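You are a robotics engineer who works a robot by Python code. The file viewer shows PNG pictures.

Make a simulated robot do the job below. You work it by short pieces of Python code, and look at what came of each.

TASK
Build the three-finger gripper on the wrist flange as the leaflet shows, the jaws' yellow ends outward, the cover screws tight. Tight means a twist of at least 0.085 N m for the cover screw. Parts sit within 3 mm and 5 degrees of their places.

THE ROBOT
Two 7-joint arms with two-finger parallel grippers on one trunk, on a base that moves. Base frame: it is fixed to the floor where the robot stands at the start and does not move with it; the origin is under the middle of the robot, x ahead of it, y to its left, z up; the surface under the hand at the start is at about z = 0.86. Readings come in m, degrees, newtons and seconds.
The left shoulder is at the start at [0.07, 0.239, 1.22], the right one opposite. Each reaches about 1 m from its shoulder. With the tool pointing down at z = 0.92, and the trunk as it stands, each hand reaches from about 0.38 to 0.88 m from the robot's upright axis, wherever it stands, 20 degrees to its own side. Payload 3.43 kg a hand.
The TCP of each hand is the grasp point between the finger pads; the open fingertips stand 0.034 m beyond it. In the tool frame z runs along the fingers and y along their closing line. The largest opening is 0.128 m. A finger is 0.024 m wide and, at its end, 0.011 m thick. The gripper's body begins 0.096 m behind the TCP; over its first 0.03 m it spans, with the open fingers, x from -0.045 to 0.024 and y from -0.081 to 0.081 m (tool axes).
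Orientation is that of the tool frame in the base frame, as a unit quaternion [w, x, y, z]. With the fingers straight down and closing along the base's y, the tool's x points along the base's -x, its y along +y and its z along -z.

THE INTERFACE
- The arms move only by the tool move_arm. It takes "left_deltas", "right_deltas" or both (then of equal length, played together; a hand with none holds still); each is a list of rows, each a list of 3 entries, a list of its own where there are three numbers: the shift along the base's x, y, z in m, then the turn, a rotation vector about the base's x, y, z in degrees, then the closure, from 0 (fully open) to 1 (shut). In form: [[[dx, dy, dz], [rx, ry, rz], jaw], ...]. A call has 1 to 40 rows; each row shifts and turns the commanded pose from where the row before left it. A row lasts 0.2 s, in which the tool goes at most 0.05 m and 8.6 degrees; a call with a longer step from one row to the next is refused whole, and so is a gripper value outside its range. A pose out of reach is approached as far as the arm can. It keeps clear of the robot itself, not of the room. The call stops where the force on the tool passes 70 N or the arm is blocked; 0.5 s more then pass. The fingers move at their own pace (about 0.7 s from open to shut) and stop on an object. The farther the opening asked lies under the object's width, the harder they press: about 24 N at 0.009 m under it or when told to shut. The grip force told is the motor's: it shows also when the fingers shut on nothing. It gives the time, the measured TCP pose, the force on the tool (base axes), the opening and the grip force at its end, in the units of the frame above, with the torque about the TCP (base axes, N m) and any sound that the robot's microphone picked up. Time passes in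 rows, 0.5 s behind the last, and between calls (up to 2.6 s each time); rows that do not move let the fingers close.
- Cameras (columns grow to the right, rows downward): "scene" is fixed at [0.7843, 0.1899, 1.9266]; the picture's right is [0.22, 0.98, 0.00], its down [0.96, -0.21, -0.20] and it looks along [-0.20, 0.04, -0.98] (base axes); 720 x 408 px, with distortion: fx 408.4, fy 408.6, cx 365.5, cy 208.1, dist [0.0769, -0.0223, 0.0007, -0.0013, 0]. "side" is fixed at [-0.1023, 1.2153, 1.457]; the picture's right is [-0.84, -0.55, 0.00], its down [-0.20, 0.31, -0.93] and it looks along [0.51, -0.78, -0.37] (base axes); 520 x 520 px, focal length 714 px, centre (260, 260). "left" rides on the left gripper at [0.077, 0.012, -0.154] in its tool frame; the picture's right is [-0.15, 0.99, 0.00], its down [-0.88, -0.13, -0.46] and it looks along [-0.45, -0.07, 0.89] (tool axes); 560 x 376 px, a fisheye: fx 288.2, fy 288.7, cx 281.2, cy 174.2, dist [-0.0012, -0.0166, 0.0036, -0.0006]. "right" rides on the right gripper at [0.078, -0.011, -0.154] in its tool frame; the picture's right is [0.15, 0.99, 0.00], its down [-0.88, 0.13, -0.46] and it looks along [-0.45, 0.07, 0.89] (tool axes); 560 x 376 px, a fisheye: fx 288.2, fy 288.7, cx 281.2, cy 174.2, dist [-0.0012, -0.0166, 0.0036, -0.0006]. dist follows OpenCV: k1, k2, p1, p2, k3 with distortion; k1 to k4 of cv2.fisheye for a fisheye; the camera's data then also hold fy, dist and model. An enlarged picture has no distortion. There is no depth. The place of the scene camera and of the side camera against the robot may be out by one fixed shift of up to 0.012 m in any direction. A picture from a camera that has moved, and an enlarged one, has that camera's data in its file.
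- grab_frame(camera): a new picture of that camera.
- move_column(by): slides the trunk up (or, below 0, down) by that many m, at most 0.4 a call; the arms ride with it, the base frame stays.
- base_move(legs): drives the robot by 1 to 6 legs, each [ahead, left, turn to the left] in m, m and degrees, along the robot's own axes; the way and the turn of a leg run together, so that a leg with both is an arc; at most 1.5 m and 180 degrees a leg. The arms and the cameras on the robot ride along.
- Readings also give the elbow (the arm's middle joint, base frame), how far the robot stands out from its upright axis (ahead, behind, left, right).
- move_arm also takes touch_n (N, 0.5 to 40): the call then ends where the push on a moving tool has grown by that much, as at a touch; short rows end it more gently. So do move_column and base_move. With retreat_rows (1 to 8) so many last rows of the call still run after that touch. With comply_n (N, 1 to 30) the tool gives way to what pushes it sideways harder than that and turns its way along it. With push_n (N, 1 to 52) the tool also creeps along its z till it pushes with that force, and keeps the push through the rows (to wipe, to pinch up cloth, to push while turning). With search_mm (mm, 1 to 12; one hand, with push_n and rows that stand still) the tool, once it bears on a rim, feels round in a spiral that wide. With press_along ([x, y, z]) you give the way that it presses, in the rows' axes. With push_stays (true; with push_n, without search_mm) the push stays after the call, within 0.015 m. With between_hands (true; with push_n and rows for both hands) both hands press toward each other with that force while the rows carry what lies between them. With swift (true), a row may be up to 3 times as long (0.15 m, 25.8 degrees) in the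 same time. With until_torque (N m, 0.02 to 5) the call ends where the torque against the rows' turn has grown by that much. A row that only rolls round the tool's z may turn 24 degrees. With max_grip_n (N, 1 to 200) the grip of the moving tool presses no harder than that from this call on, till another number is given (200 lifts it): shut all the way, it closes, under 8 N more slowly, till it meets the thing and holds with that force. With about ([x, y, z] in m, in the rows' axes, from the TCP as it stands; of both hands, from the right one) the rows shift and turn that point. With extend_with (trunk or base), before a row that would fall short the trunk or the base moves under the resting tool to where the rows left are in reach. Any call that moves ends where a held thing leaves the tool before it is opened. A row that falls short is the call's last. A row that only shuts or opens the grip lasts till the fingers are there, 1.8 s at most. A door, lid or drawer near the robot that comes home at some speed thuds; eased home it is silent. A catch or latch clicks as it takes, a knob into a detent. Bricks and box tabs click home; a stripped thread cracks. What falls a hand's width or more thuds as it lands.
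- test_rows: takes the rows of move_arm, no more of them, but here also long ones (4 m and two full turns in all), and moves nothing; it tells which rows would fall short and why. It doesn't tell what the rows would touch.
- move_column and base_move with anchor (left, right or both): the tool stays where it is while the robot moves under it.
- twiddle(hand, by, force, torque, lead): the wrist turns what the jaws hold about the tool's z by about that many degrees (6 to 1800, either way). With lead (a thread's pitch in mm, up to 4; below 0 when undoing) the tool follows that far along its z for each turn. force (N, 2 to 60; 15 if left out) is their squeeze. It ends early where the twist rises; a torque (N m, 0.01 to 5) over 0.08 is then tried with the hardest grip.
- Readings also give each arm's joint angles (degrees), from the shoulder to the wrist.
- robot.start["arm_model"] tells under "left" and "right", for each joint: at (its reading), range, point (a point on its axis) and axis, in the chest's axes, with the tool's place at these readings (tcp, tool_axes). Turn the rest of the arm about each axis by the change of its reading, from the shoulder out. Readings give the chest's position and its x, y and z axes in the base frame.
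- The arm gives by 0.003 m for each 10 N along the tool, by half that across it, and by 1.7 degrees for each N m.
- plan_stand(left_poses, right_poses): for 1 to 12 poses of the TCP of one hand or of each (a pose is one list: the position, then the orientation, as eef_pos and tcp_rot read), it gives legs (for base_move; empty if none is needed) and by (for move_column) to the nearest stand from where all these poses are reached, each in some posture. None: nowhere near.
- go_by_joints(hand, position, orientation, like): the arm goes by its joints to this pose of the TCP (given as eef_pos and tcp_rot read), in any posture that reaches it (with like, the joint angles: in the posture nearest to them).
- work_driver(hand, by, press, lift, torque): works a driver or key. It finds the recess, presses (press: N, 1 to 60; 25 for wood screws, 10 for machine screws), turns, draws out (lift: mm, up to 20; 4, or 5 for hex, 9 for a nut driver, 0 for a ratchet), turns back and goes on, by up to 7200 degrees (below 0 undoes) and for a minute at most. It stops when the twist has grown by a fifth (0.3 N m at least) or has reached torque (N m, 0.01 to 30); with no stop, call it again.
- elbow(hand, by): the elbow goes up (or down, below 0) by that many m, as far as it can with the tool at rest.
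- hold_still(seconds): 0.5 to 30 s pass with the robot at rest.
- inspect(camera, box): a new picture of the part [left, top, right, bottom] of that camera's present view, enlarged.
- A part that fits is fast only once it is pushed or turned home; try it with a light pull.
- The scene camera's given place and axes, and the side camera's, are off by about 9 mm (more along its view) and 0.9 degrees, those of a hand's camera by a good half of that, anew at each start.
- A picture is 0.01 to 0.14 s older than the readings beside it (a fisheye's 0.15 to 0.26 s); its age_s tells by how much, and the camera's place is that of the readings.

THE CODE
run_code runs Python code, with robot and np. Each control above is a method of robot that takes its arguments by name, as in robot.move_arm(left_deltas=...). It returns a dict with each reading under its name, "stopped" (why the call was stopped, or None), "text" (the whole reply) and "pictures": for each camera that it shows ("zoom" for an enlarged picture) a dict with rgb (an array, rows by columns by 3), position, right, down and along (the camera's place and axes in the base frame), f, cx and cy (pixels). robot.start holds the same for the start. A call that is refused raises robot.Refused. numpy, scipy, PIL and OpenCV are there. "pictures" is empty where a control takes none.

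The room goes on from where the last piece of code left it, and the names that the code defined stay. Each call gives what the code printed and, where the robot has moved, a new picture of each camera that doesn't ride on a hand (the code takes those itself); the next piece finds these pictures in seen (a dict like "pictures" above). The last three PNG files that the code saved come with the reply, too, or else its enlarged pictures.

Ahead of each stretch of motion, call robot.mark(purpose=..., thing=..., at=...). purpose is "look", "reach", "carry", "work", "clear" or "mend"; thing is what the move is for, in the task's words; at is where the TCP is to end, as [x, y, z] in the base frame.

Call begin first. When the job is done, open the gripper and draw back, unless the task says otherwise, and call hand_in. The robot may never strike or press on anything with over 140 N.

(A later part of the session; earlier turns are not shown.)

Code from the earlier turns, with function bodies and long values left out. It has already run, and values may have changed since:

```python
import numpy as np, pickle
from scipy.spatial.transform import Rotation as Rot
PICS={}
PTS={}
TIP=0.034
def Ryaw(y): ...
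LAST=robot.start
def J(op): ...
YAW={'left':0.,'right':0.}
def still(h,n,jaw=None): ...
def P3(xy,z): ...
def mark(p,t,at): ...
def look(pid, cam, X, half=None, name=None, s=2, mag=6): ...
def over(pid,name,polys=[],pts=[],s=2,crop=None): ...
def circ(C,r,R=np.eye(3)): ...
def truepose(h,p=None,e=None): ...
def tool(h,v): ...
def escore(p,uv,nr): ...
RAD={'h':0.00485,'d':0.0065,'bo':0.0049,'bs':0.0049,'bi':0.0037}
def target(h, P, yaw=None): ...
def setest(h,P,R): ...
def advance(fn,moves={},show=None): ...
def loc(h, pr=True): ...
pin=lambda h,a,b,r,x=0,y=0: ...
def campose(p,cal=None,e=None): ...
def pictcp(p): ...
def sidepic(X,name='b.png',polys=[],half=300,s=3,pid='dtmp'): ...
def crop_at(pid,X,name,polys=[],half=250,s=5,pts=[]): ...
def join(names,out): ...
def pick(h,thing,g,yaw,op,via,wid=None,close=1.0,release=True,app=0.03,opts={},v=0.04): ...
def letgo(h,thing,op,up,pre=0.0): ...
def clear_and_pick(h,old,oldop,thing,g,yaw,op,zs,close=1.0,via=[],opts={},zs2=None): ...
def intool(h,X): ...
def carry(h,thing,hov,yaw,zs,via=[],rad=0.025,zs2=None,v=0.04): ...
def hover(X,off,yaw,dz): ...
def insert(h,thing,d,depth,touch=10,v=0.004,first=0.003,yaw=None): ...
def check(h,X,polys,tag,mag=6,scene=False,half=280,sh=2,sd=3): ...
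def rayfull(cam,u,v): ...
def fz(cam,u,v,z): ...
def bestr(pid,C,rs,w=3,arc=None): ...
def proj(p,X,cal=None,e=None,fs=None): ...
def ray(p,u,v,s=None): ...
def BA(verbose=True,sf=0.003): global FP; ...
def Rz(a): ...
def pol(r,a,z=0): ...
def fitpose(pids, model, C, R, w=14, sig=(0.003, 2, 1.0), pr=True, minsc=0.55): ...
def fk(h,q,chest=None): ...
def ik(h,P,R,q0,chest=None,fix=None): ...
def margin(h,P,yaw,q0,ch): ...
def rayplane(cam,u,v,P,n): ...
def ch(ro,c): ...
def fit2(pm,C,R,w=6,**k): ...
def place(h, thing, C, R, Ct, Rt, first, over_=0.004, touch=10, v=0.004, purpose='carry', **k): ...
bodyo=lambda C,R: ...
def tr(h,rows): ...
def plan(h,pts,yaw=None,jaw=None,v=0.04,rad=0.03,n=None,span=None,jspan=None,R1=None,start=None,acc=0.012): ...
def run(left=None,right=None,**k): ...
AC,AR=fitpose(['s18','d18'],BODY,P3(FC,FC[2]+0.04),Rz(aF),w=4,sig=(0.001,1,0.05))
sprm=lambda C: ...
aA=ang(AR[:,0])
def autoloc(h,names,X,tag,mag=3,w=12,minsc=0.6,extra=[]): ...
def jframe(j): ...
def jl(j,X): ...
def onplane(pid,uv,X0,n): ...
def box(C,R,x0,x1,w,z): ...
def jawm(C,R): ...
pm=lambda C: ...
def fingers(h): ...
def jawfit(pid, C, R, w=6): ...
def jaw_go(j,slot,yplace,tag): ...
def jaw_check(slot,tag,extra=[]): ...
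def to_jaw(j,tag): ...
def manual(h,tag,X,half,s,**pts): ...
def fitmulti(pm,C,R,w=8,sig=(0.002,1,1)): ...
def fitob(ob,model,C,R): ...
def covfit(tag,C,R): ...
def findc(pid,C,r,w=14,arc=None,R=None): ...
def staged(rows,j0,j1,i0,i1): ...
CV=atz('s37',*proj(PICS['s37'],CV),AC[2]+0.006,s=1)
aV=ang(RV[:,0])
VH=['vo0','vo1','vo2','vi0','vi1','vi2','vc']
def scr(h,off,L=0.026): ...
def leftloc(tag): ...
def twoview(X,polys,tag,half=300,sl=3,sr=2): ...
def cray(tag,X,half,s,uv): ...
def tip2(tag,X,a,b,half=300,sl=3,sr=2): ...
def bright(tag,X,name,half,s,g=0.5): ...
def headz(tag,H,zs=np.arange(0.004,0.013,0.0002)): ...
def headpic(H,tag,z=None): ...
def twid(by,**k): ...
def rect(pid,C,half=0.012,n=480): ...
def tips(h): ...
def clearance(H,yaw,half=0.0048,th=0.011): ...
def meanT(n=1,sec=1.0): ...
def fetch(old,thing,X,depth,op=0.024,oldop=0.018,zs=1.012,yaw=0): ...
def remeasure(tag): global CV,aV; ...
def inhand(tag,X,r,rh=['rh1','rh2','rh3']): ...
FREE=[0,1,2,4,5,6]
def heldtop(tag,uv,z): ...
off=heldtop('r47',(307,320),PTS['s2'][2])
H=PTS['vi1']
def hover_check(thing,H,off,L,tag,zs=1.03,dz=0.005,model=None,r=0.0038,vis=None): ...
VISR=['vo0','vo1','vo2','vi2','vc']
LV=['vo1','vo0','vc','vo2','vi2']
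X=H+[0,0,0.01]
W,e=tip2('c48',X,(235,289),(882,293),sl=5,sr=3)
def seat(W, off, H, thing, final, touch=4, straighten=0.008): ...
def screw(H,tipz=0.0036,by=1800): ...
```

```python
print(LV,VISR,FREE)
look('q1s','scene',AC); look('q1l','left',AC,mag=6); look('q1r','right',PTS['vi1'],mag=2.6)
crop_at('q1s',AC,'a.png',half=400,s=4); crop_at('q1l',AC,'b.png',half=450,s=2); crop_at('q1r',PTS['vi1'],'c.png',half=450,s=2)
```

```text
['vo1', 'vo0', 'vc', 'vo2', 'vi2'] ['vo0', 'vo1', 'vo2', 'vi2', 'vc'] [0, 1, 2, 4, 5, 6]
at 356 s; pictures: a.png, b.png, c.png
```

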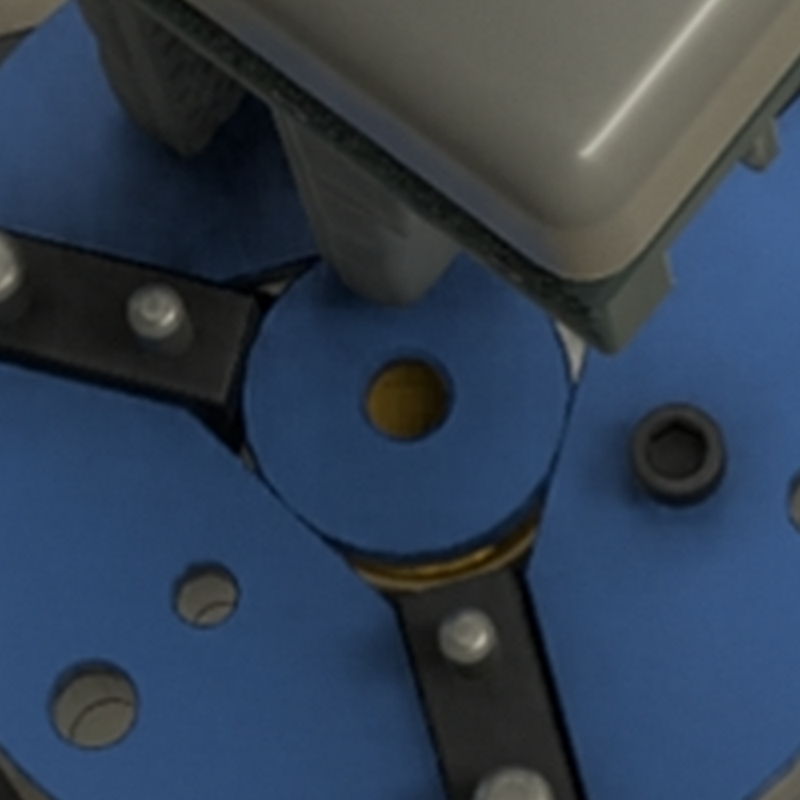

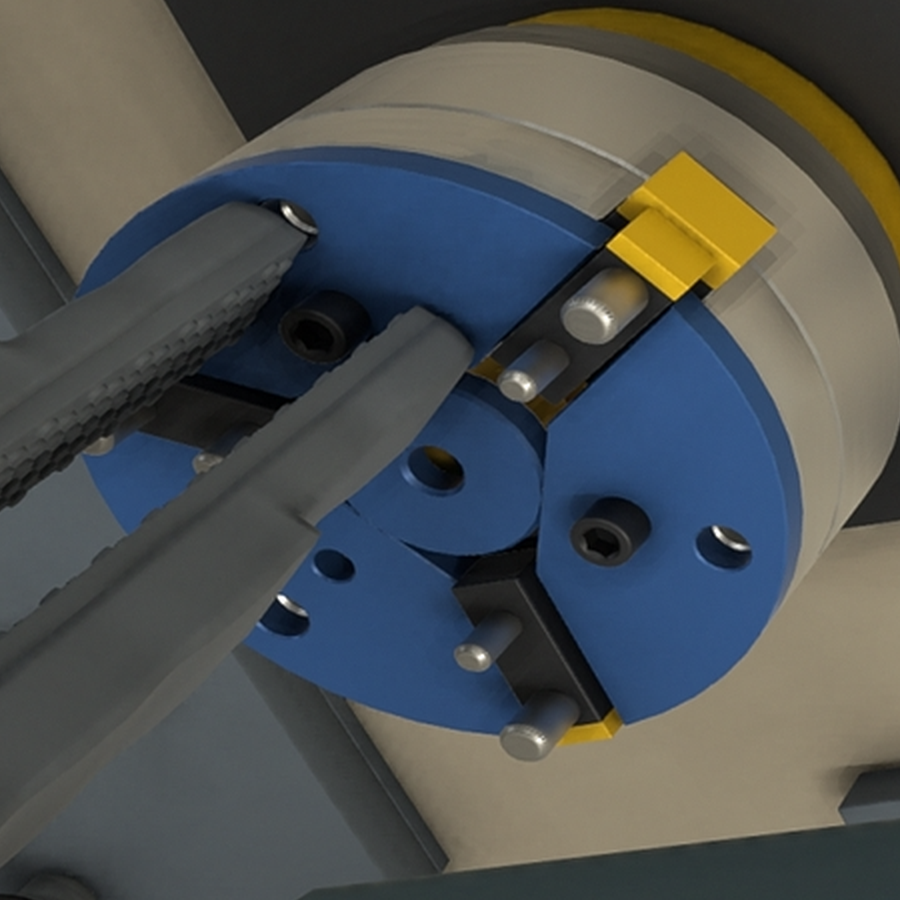

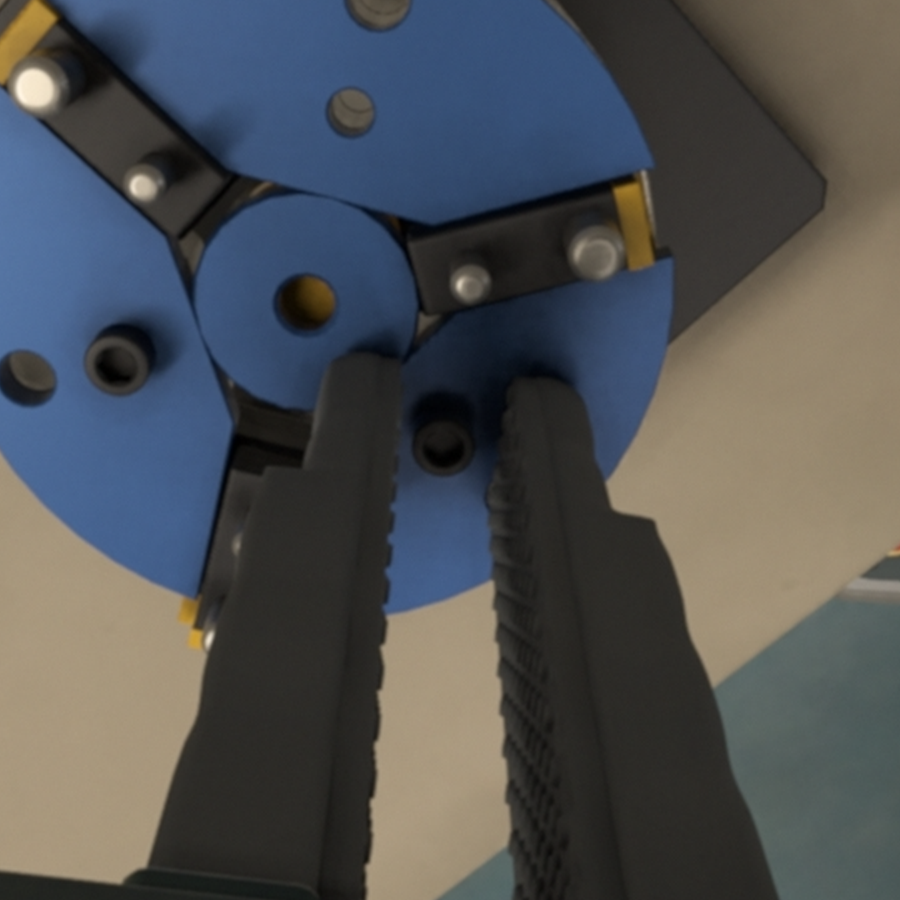

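```python
FREE=[0,1,2,5,6]
autoloc('right',['vi2','vo2','vo0','vc'],AC,'q2r',mag=2.4,w=16,minsc=0.6)
H=PTS['vi1']
print('tip mid - H',(tool('right',[0,0.0004,TIP])-H)*1000)
leftloc('q2l')
polys=tips('right')+[circ(H+[0,0,0.006],0.0048)]+[circ(PTS[k],0.0043) for k in('vo0','vo1','vo2','vc')]+sum([jawm(AC+pol(0.045,aA+a,-0.014),Rz(aA+a)) for a in(0,120,240)],[])
crop_at('q2r',AC,'a.png',polys,half=450,s=2); crop_at('q2l',AC,'b.png',polys,half=450,s=2)
print(LAST['right_joint angles'], LAST['right_wrist_force'])
```

```text
q2r [('vi2', [-6.8, -8.6], 0.88), ('vo2', [-8.0, -9.6], 0.98), ('vo0', [-4.8, -4.2], 1.21), ('vc', [-5.2, -7.6], 1.15)]
loc right [510.41 169.13 981.12] yaw 129.12 [-0.11 -0.18] shift [-3.09  0.83  0.12] [-0.01  0.03 -0.82] res {'vi2': 0.1, 'vo2': 0.4, 'vo0': 1.1, 'vc': 0.4}
tip mid - H [-0.968  -0.484   1.4024]
q2l [('vo1', [-2.8, 0.6], 0.68), ('vo0', [-1.0, -1.0], 1.05), ('vc', [-0.0, -0.2], 1.18), ('vo2', [1.4, 1.2], 0.88), ('vi2', [0.6, 1.0], 1.25)]
loc left [ 452.35  419.88 1067.97] yaw 1.73 [ 0.06 -0.16] shift [ 0.03  0.21 -0.22] [-0.04 -0.01 -0.04] res {'f1': 0.1, 'f3': 0.2, 'vo0': 1.6, 'vc': 0.6, 'vo2': 1.5, 'vi2': 0.8, 'vo1': 2.7}
[108.0, -11.8, -95.4, 97.7, -73.8, 79.1, 157.0] [0.3, 0.4, 0.0]
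at 356 s; pictures: a.png, b.png
```

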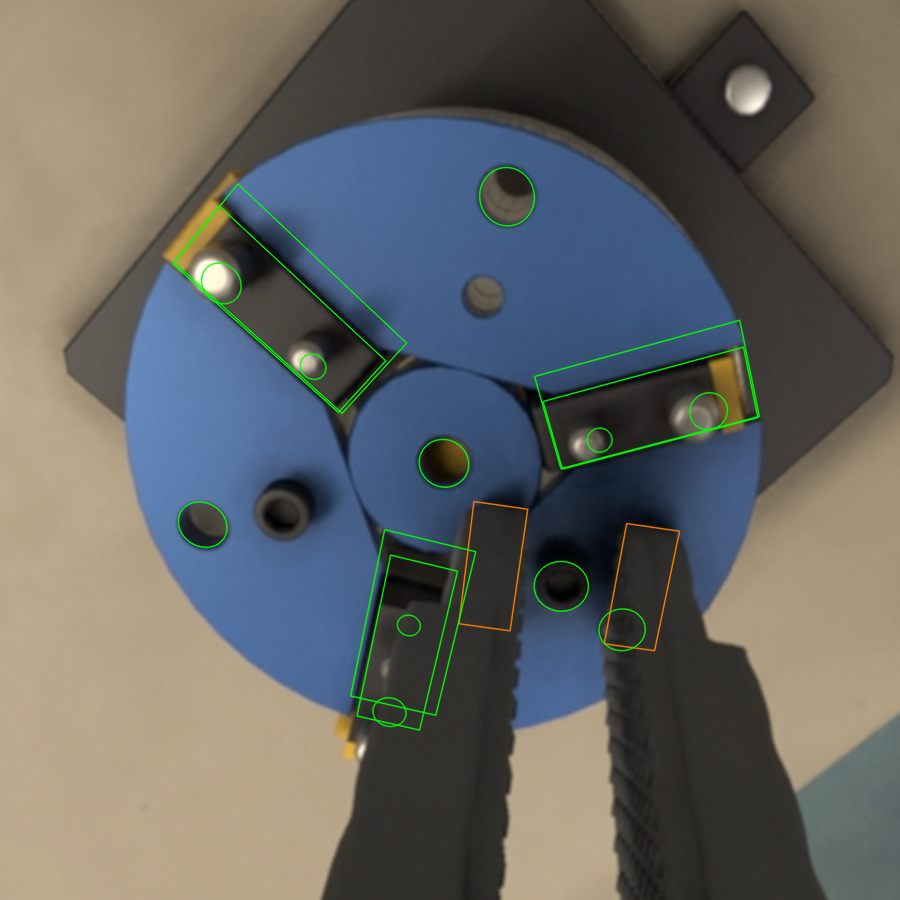

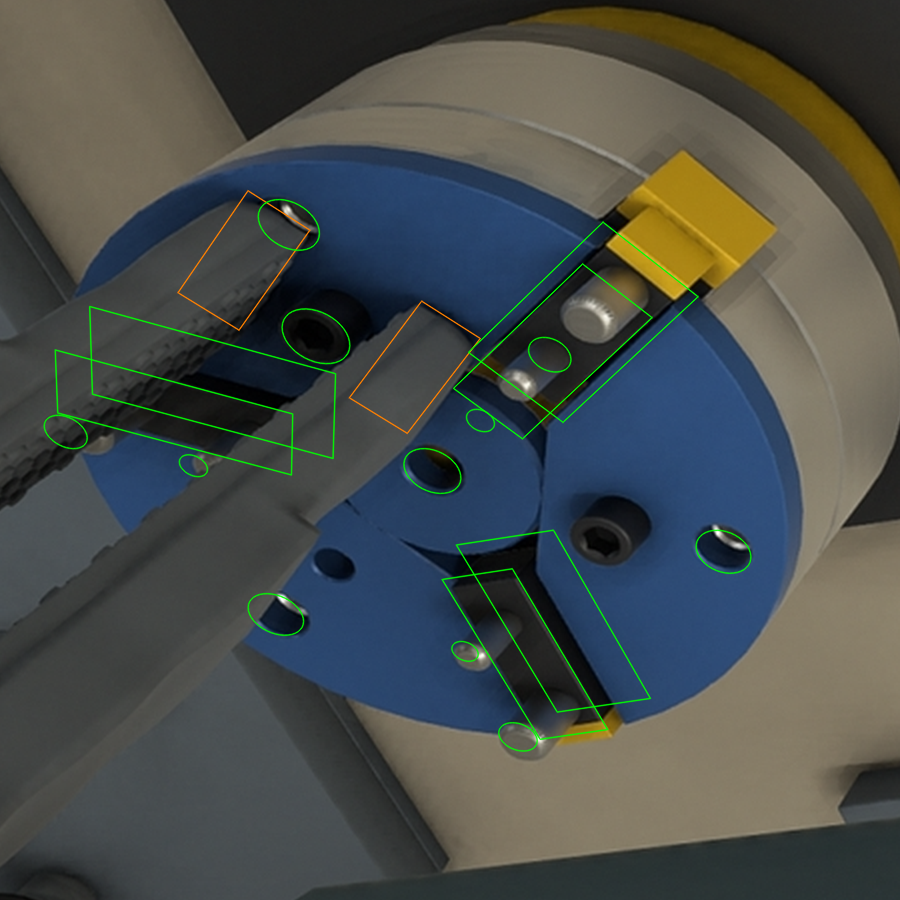

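```python
YAW['right']=YAW['right']-360
d=H+[0,0,0.0034]-tool('right',[0,0.0004,TIP]); mark('work','cover screw',truepose('right')[0]+d)
run(right=[[d.tolist(),[0,0,0],J(0.016)]])
r=twid(720,force=15,torque=0.12,lead=0.05)
look('q3l','left',AC,mag=6); crop_at('q3l',AC,'b.png',tips('right'),half=450,s=2)
```

```text
r t 356.4 est [511.5 169.5 983.2] yaw 129.22 [-0.11 -0.18] read-pred [ 1.  -1.2  0.4] [ 0.01 -0.03  0.82] F [-0.3, 0.0, -0.1] T [0.03, 0.01, 0.01] op 0.0157 g 0.0 stop: None
r t 407.2 est [513.6 168.4 982.4] yaw 128.92 [-0.36 -0.21] read-pred [0. 0. 0.] [0. 0. 0.] F [-0.5, -0.2, 0.8] T [-0.02, 0.01, 0.0] op 0.0146 g 0.2 stop: None
   >> fingers rolled: 720.0 | strokes: 6
[109.8, -12.1, -96.9, 97.4, -72.1, 77.3, 157.1]
at 407 s; pictures: scene, side, b.png
```

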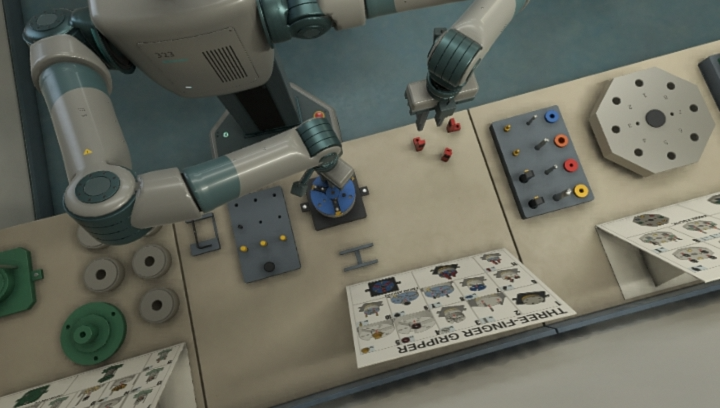

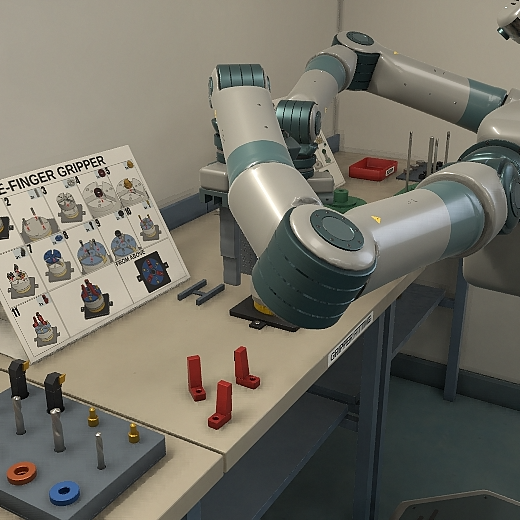

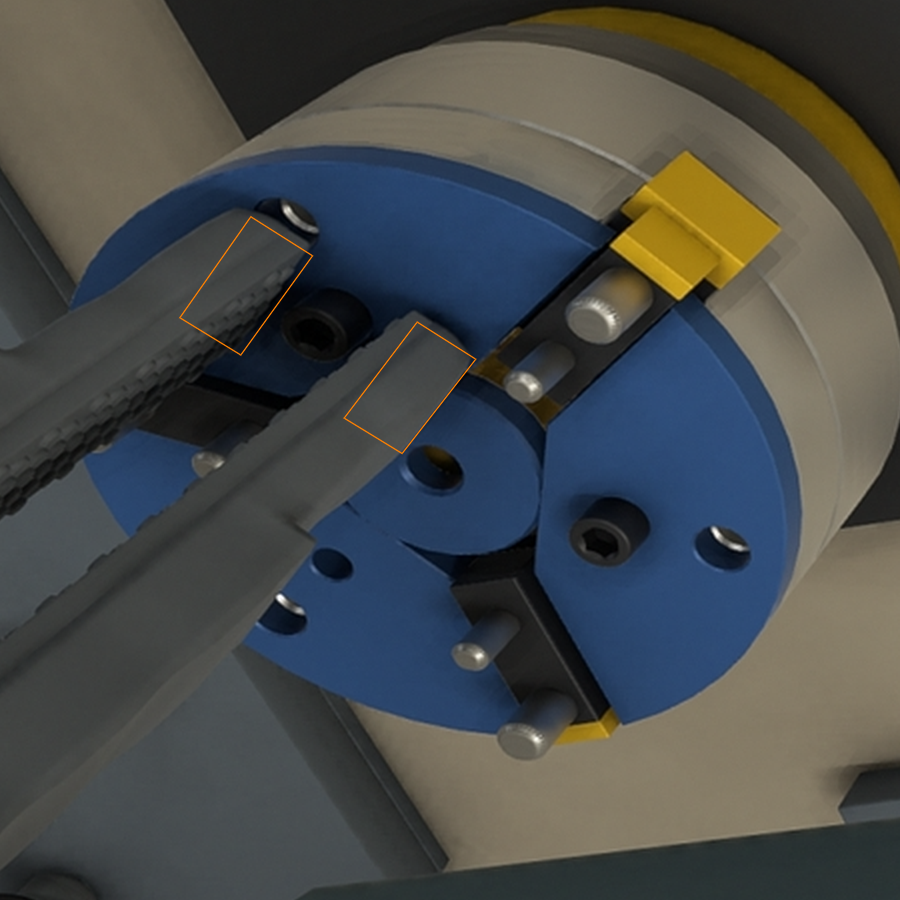

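```python
autoloc('right',['vi2','vo2','vo0','vc'],AC,'q3r',mag=2.4,w=16,minsc=0.6)
print('tip mid - H',(tool('right',[0,0.0004,TIP])-H)*1000)
def br(pid,g=0.5):
    p=PICS[pid]
    if not p.get('_br'): p['rgb']=((p['rgb']/255.)**g*255).astype(np.uint8); p['_br']=1
look('q3h','right',H+[0,0,0.006],mag=6)
for k in('q1l','q3l','q3h','q2r'): br(k)
pl=[circ(H+[0,0,0.006],0.0048),(circ(H,0.0048),(255,0,0))]; H0=PTS['vi0']; pl0=[circ(H0+[0,0,0.006],0.0048),(circ(H0,0.0048),(255,0,0))]
crop_at('q1l',H+[0,0,.003],'t1.png',pl,half=200,s=6); crop_at('q3l',H+[0,0,.003],'t2.png',pl,half=200,s=6); crop_at('q3l',H0+[0,0,.003],'t3.png',pl0,half=200,s=6); join(['t1.png','t2.png','t3.png'],'a.png')
crop_at('q2r',H+[0,0,.003],'t1.png',[],half=300,s=7); crop_at('q3h',H+[0,0,.003],'t2.png',[],half=300,s=3); join(['t1.png','t2.png'],'b.png')
```

```text
q3r [('vi2', [-4.2, -8.8], 0.86), ('vo2', [-4.8, -9.6], 0.97), ('vo0', [-3.6, -5.4], 1.18), ('vc', [-3.6, -7.8], 1.13)]
loc right [510.84 169.57 982.44] yaw 128.59 [-0.37 -0.18] shift [-2.76  1.17  0.04] [-0.01  0.03 -0.34] res {'vi2': 0.2, 'vo2': 0.4, 'vo0': 1.1, 'vc': 0.3}
tip mid - H [-0.5434 -0.1922  2.7198]
at 407 s; pictures: a.png, b.png
```

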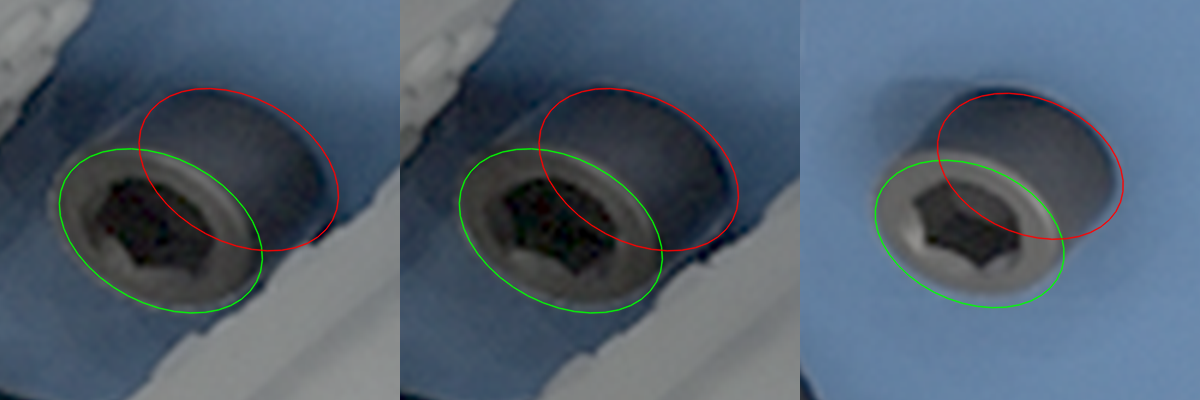

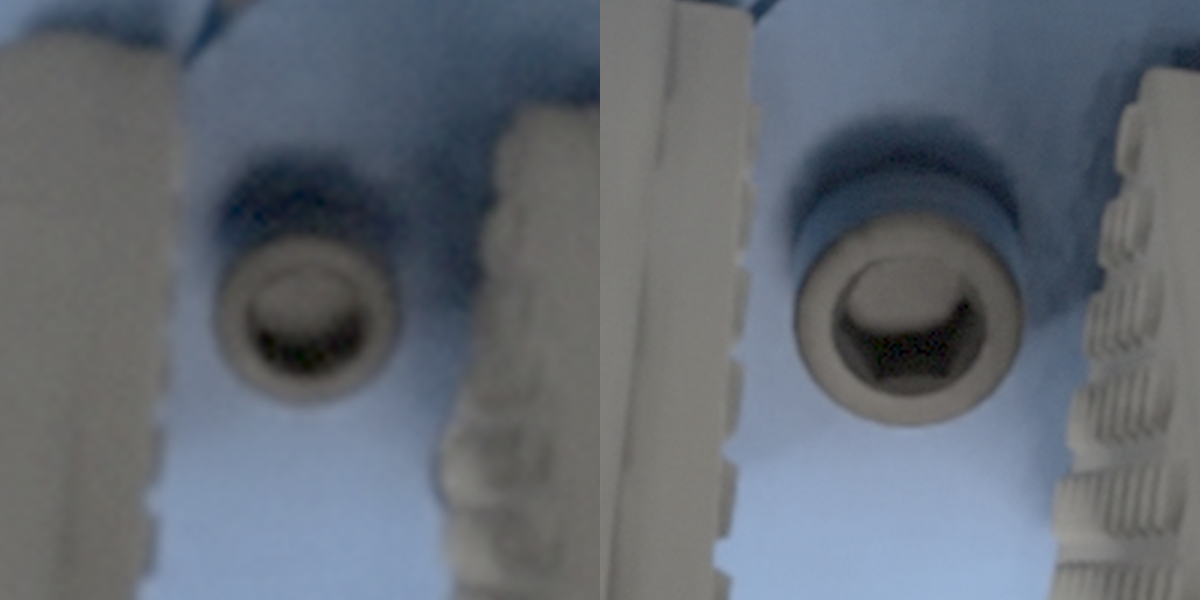

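```python
print(YAW)
def stroke(H,back,fwd,tipz=0.003,step=6,tq=0.11):
    P,R=truepose('right'); y=YAW['right']+back
    Pt=H+[0,0,tipz]-Ryaw(y)@np.array([0,0.0004,TIP]); mark('work','cover screw',Pt)
    n=int(np.ceil(abs(back)/20)); rows=[]
    if n:
        rows=[[[0,0,0],(R[:,2]*-back/n).tolist(),J(0.0155)] for i in range(n)]
        R=Rot.from_rotvec(np.radians(R[:,2]*-back)).as_matrix()@R
    w=np.degrees(Rot.from_matrix(Ryaw(y)@R.T).as_rotvec())
    rows+=[[(Pt-P).tolist(),w.tolist(),J(0.0155)]]+still('right',1,1.0)
    run(right=rows,max_grip_n=200)
    r=run(right=[[[0,0,0],[0,0,-step],1.0]]*int(fwd/step),until_torque=tq); print(r['right_joint angles']); return r
r=stroke(H,120,108)
look('q4l','left',AC,mag=6); br('q4l',0.7); crop_at('q4l',AC,'b.png',tips('right'),half=450,s=2)
```

```text
{'left': np.float64(1.6532697798585831), 'right': np.float64(-231.07925643957077)}
r t 409.5 est [510.8 169.5 982.8] yaw -110.99 [0.02 0.1 ] read-pred [0.5 0.2 0.6] [0.03 0.16 0.14] F [-1.2, -0.5, -0.4] T [0.01, 0.0, 0.03] op 0.0087 g 24.1 stop: None
r t 411.1 est [511.4 169.5 983.2] yaw -134.10 [-0.07  0.47] read-pred [0. 0. 0.] [0. 0. 0.] F [0.4, 0.5, 0.0] T [-0.01, 0.01, -0.01] op 0.0078 g 24.4 stop: stopped in row 6 (right hand): the torque grew by the amount asked; the commanded pose is now the measured one
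   >> stopped in row 6 (right hand): the torque grew by the amount asked; the commanded pose is now the measured one
[102.2, -11.4, -90.0, 97.2, -78.2, 86.0, 62.2]
at 411 s; pictures: scene, side, b.png
```

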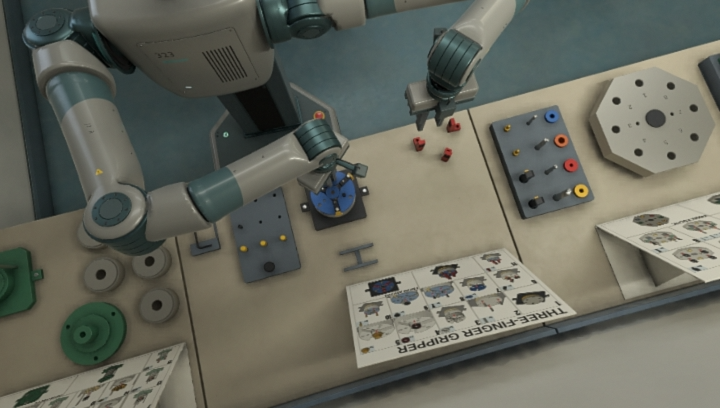

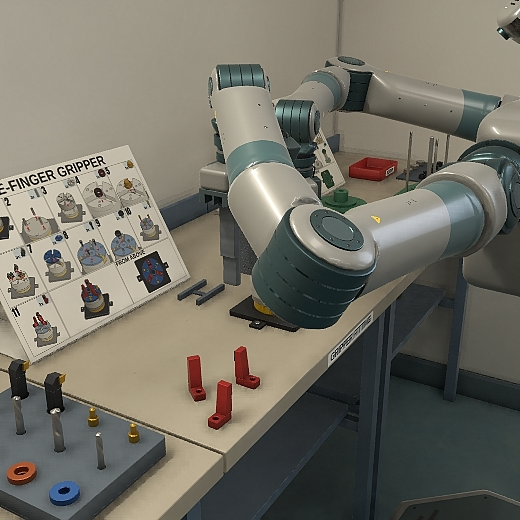

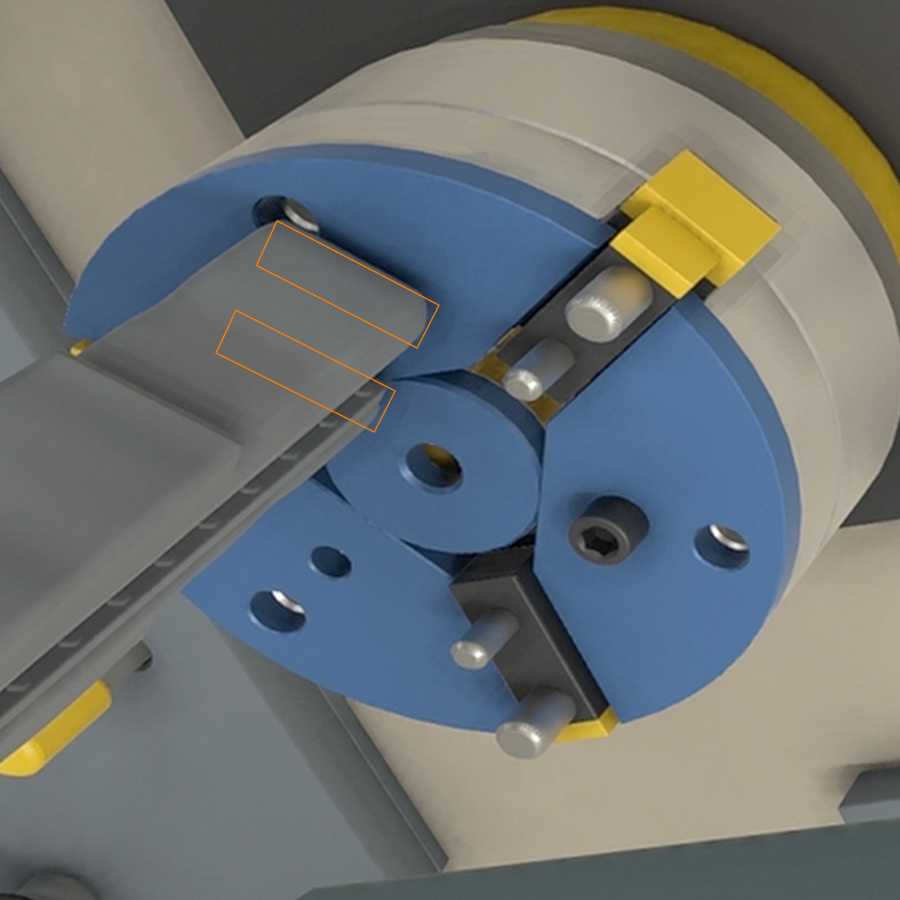

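```python
r=run(right=[[[0,0,0],[0,0,-2],1.0]]*6+still('right',3,1.0))
print(r['text'])
```

```text
r t 413.0 est [511.3 169.5 983.2] yaw -145.81 [0.1  0.34] read-pred [-0.2 -0.1  0. ] [ 0.16 -0.3   0.65] F [1.1, 1.3, 0.6] T [0.04, -0.04, 0.12] op 0.008 g 24.5 stop: None
time: 413.0
left_eef_pos: [0.4535, 0.4212, 1.0691]
left_tcp_rot: [0.001, -0.015, 1.0, -0.001]
left_wrist_force: [0.4, 0.0, 0.7]
left_mean force: [0.1, -0.07, 0.32]
left_wrist_torque: [0.0, -0.02, -0.01]
left_opening: 0.0333
left_grasp_force: 0.1
left_joint angles: [-12.9, 92.2, 42.2, 132.1, 112.0, -109.6, 48.9]
left_elbow: [0.2141, 0.628, 1.183]
right_eef_pos: [0.5112, 0.1694, 0.9832]
right_tcp_rot: [-0.002, 0.955, 0.297, -0.001]
right_wrist_force: [1.1, 1.3, 0.6]
right_mean force: [1.22, 1.79, 0.04]
right_wrist_torque: [0.04, -0.04, 0.12]
right_opening: 0.008
right_grasp_force: 24.5
right_joint angles: [102.9, -11.3, -90.7, 97.6, -77.8, 85.0, 73.7]
right_elbow: [0.5848, -0.1632, 1.2395]
right joints allow a turn about the tool's z of: [110.0, -240.0]
trunk travel left (down, up): [-0.63, 0.31]
robot x, y, heading: [0.1086, -0.0427, -0.1]
stands out: [0.552, 0.299, 0.745, 0.307]
chest position: [0.1146, -0.0367, 1.1491]
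chest axes: [[1.0, -0.0022, -0.003], [0.0022, 1.0, -0.0029], [0.003, 0.0028, 1.0]]
at 413 s; pictures: scene, side
```

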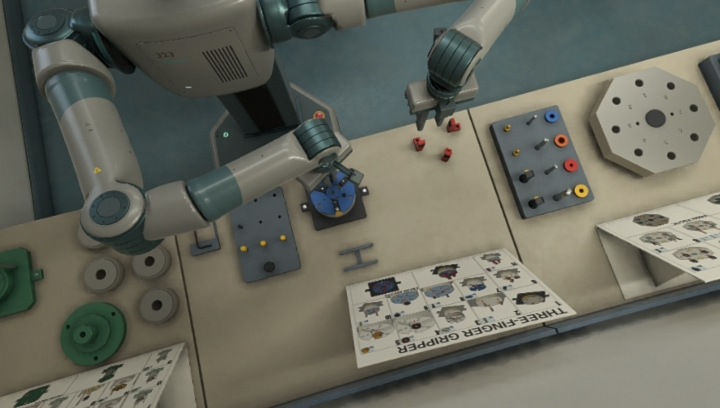

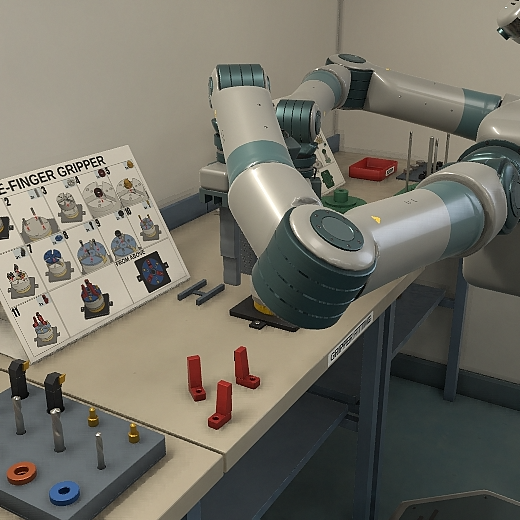

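```python
remeasure('q5s') if False else None
look('q5r','right',AC,mag=2.4); look('q5s','scene',AC); look('q5l','left',AC,mag=6)
autoloc('right',['vi2','vo2','vo0','vc','vo1'],AC,'q5r',mag=2.4,w=10,minsc=0.6)
JP=lambda dr=(0,0,0): sum([jawm(AC+pol(0.045+d,aA+a,-0.014),Rz(aA+a)) for a,d in zip((0,120,240),dr)],[])
polys=JP((0.0007,0.0075,-0.002))+[circ(PTS[k],0.0043) for k in('vo0','vo1','vo2','vc')]
crop_at('q5r',AC,'a.png',polys+tips('right'),half=450,s=2); crop_at('q5l',AC,'b.png',polys,half=450,s=2); crop_at('q5s',AC,'c.png',polys,half=450,s=3)
for y in range(0,180,10): print(y,clearance(PTS['vi2'],y,0.0045,0.0095),clearance(PTS['vi2'],y,0.0065,0.0095))
```

```text
q5r [('vi2', [0.2, -1.8], 0.83), ('vo2', [-0.0, -2.0], 0.82), ('vo0', [-0.0, -1.8], 0.95), ('vc', [0.4, -2.0], 0.97)]
loc right [510.86 169.16 983.56] yaw -145.85 [0.08 0.34] shift [-0.44 -0.3   0.36] [-0.02  0.   -0.04] res {'vi2': 0.1, 'vo2': 0.2, 'vo0': 0.2, 'vc': 0.3}
0 [4.4 8.1] [2.4 6.1]
10 [2.8 6.3] [0.8 4.5]
20 [1.3 6. ] [-0.6  4.8]
30 [0.3 7.2] [0.3 7. ]
40 [0.7 6.8] [-1.1  6.3]
50 [1.9 6.1] [-0.   4.7]
60 [3.7 7. ] [1.7 5.1]
70 [4.6 8.9] [2.6 6.9]
80 [ 4.7 10.2] [2.7 8.2]
90 [ 4.2 10.5] [2.2 8.6]
100 [3.  7.9] [1.  7.9]
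110 [1.5 6.2] [0.1 5.3]
120 [0.6 6.1] [-0.5  4.4]
130 [0.2 6.1] [-1.   4.7]
140 [1.8 6.9] [0.1 6.3]
150 [3.4 8.9] [1.5 8.2]
160 [ 4.2 10.3] [2.2 8.3]
170 [4.6 9.6] [2.6 7.6]
at 413 s; pictures: a.png, b.png, c.png
```

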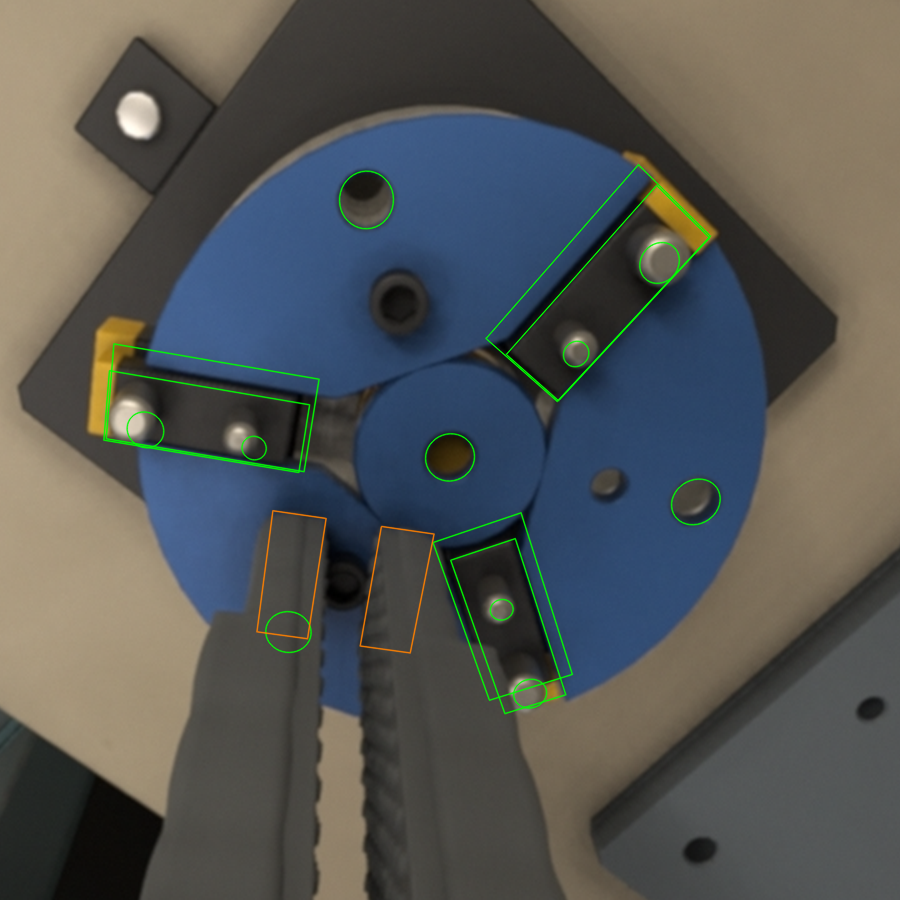

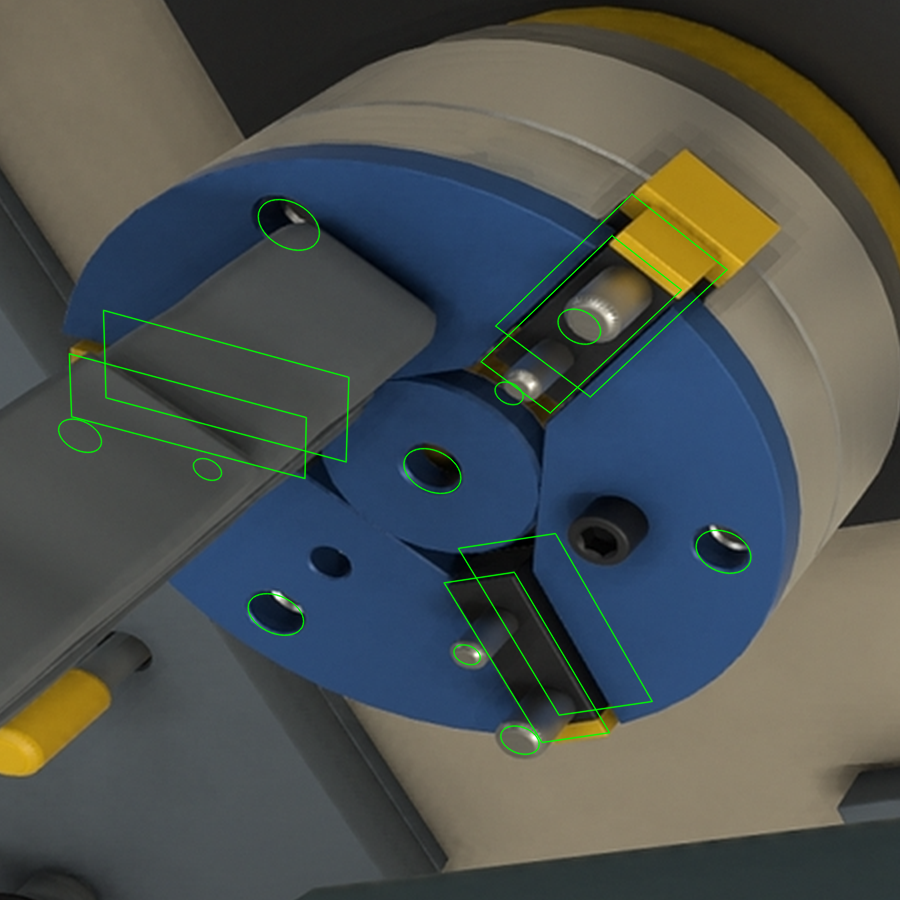

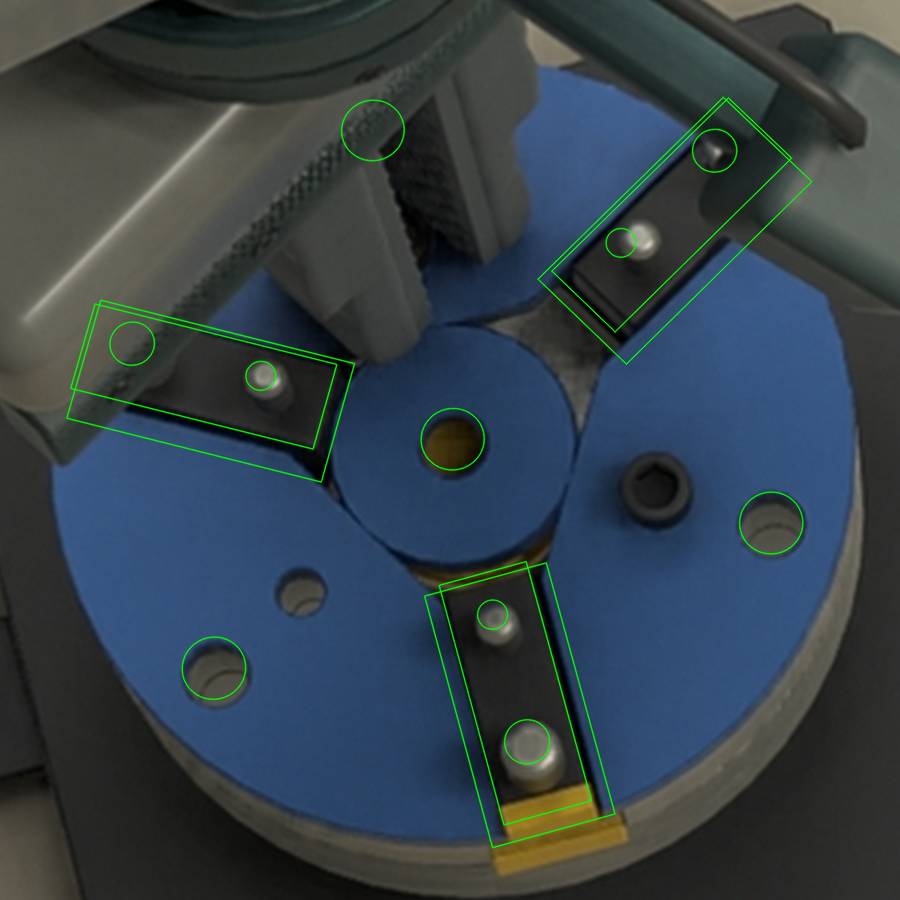

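```python
CM=P3((AC+CV)/2,CV[2]); aM=(aA+aV)/2
def recentre_rows(slot,yaw,op,tipz=0.0048,up=0.017):
    g=CM+pol(0.0365,slot,tipz)-Ryaw(yaw)@np.array([0,0.0004,TIP]); P=truepose('right')[0]; zs=CV[2]+up+TIP
    return g,plan('right',[P3(P,zs),P3(g,zs),g],yaw,J(op),rad=0.005,span=(1,2),jspan=(1,2),v=0.02)
mark('clear','cover screw',P3(truepose('right')[0],CV[2]+0.017+TIP))
run(right=still('right',1,J(0.014)))
g,rows=recentre_rows(aM+120,aM+120-270,0.050); print(len(rows),[round(x[2],3) for x in rows],np.round(np.cumsum([x[0][2] for x in rows])*1000,1))
mark('mend','jaw',g)
r=run(right=rows)
autoloc('right',['vi2','vo2','vo0','vc','vo1'],AC,'q6r',mag=2.4,w=10,minsc=0.6)
print((g-truepose('right')[0])*1000)
look('q6l','left',AC,mag=6); polys=JP((0.0007,0.0095,-0.002))+tips('right')
crop_at('q6r',AC,'a.png',polys,half=450,s=2); crop_at('q6l',AC,'b.png',polys,half=450,s=2)
```

```text
r t 413.6 est [510.8 169.1 983.5] yaw -145.84 [0.06 0.33] read-pred [-0.2 -0.8 -0.9] [-0.15 -0.12  0.04] F [-0.4, -0.6, 0.1] T [0.0, -0.02, -0.03] op 0.0142 g 0.1 stop: None
5 [0.891, 0.837, 0.673, 0.609, 0.609] [ 4.6 13.2 13.2  5.6  1. ]
r t 415.1 est [520.5 201.  984.4] yaw -147.25 [-0.03  0.03] read-pred [ 1.7 -0.6 -0.4] [-0.17  0.19  0.02] F [-0.3, 0.0, -0.5] T [0.02, 0.01, -0.05] op 0.0502 g 0.0 stop: None
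q6r [('vi2', [2.2, -2.6], 0.93), ('vo2', [2.4, -3.4], 0.89), ('vo0', [-0.6, 0.8], 0.74), ('vo1', [4.2, 1.2], 1.03)]
loc right [519.3  200.85 984.58] yaw -147.28 [-0.04  0.04] shift [-1.25 -0.15  0.16] [-0.01  0.01 -0.03] res {'vi2': 0.2, 'vo2': 0.6}
[ 0.8726  0.2914 -0.0655]
at 415 s; pictures: scene, side, a.png, b.png
```

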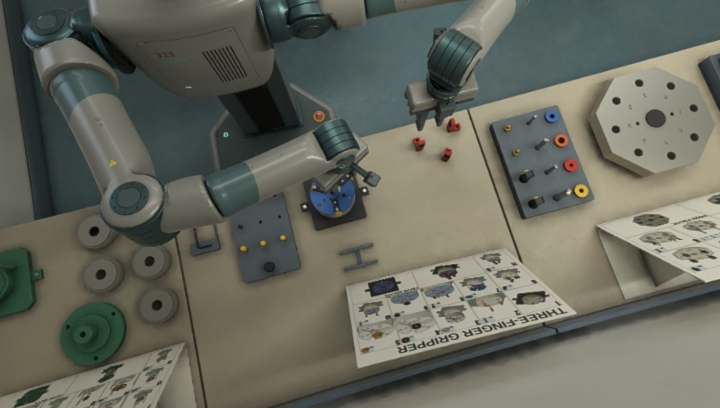

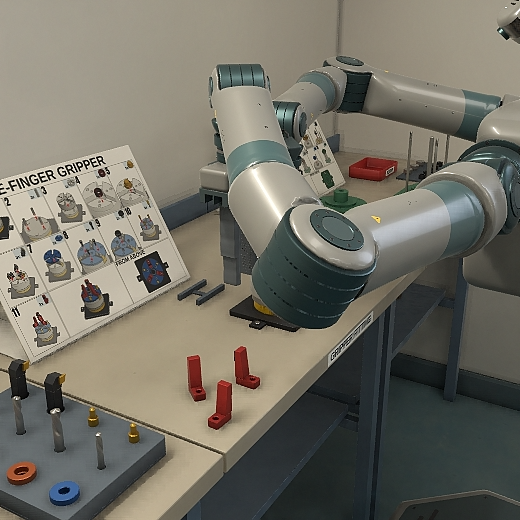

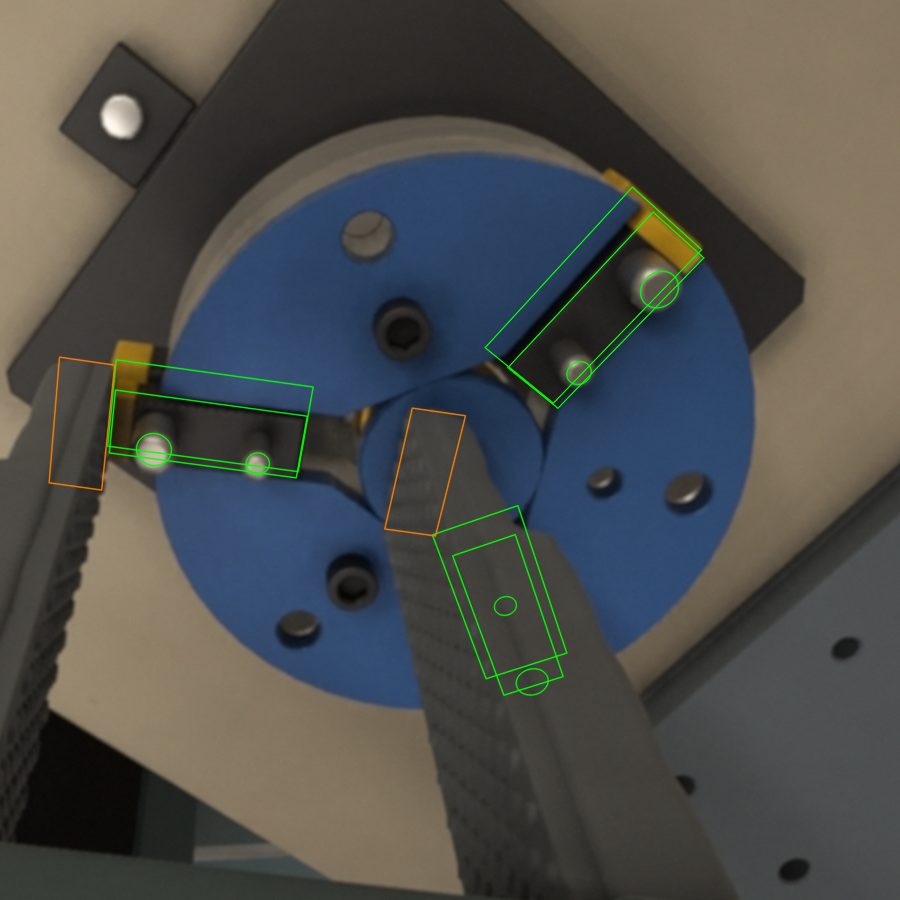

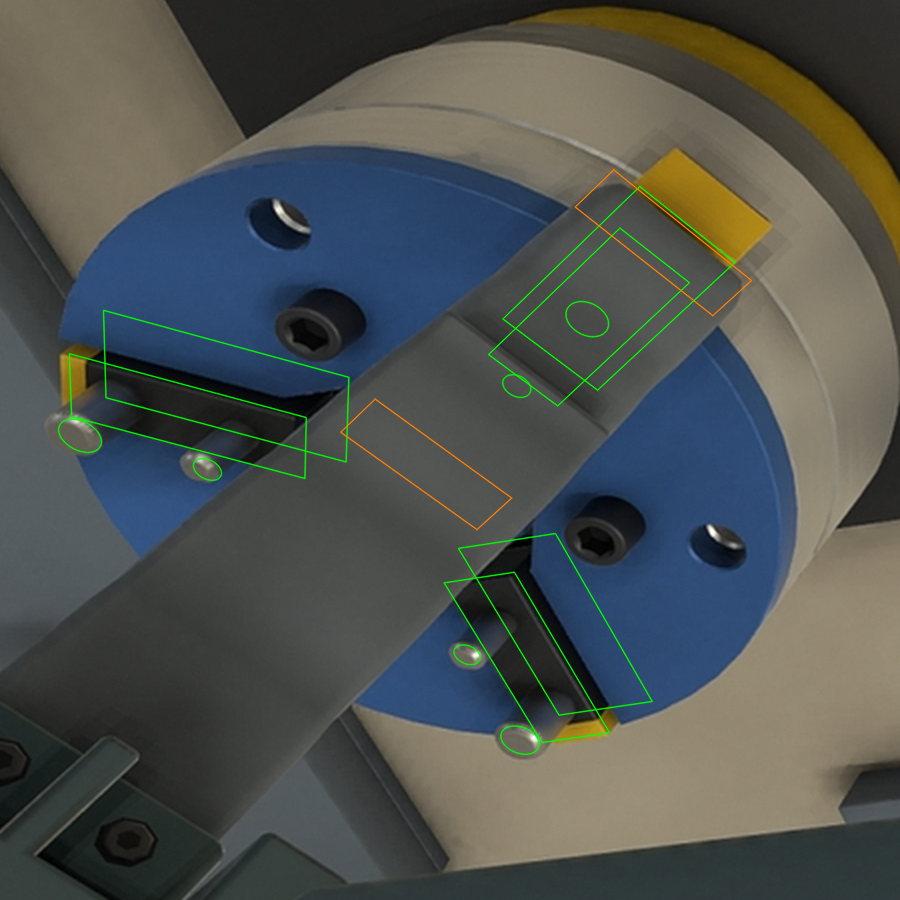

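```python
r=run(right=still('right',1,1.0),max_grip_n=6)
look('q7l','left',AC,mag=6)
autoloc('right',['vi2','vo2','vo0','vc','vo1'],AC,'q7r',mag=2.4,w=10,minsc=0.6)
polys=JP((0.0007,0.0,-0.002))
crop_at('q7r',AC,'a.png',polys,half=450,s=2); crop_at('q7l',AC,'b.png',polys,half=450,s=2)
```

```text
r t 417.6 est [519.5 200.9 984.4] yaw -147.29 [-0.04  0.02] read-pred [ 2.3  0.2 -2.1] [-0.04 -0.18 -0.09] F [0.1, -0.7, 0.2] T [-0.09, 0.0, 0.02] op 0.0244 g 6.6 stop: None
q7r [('vi2', [2.8, 1.2], 0.94), ('vo2', [3.2, 0.4], 0.9), ('vo0', [0.4, 4.2], 0.72), ('vc', [2.8, 2.6], 0.96), ('vo1', [4.2, 4.6], 0.93)]
loc right [519.78 202.4  984.15] yaw -147.83 [-0.04 -0.01] shift [ 0.27  1.54 -0.25] [ 0.   -0.03 -0.54] res {'vi2': 0.6, 'vo2': 1.0, 'vo0': 1.7, 'vc': 0.2, 'vo1': 1.9}
at 418 s; pictures: scene, side, a.png, b.png
```

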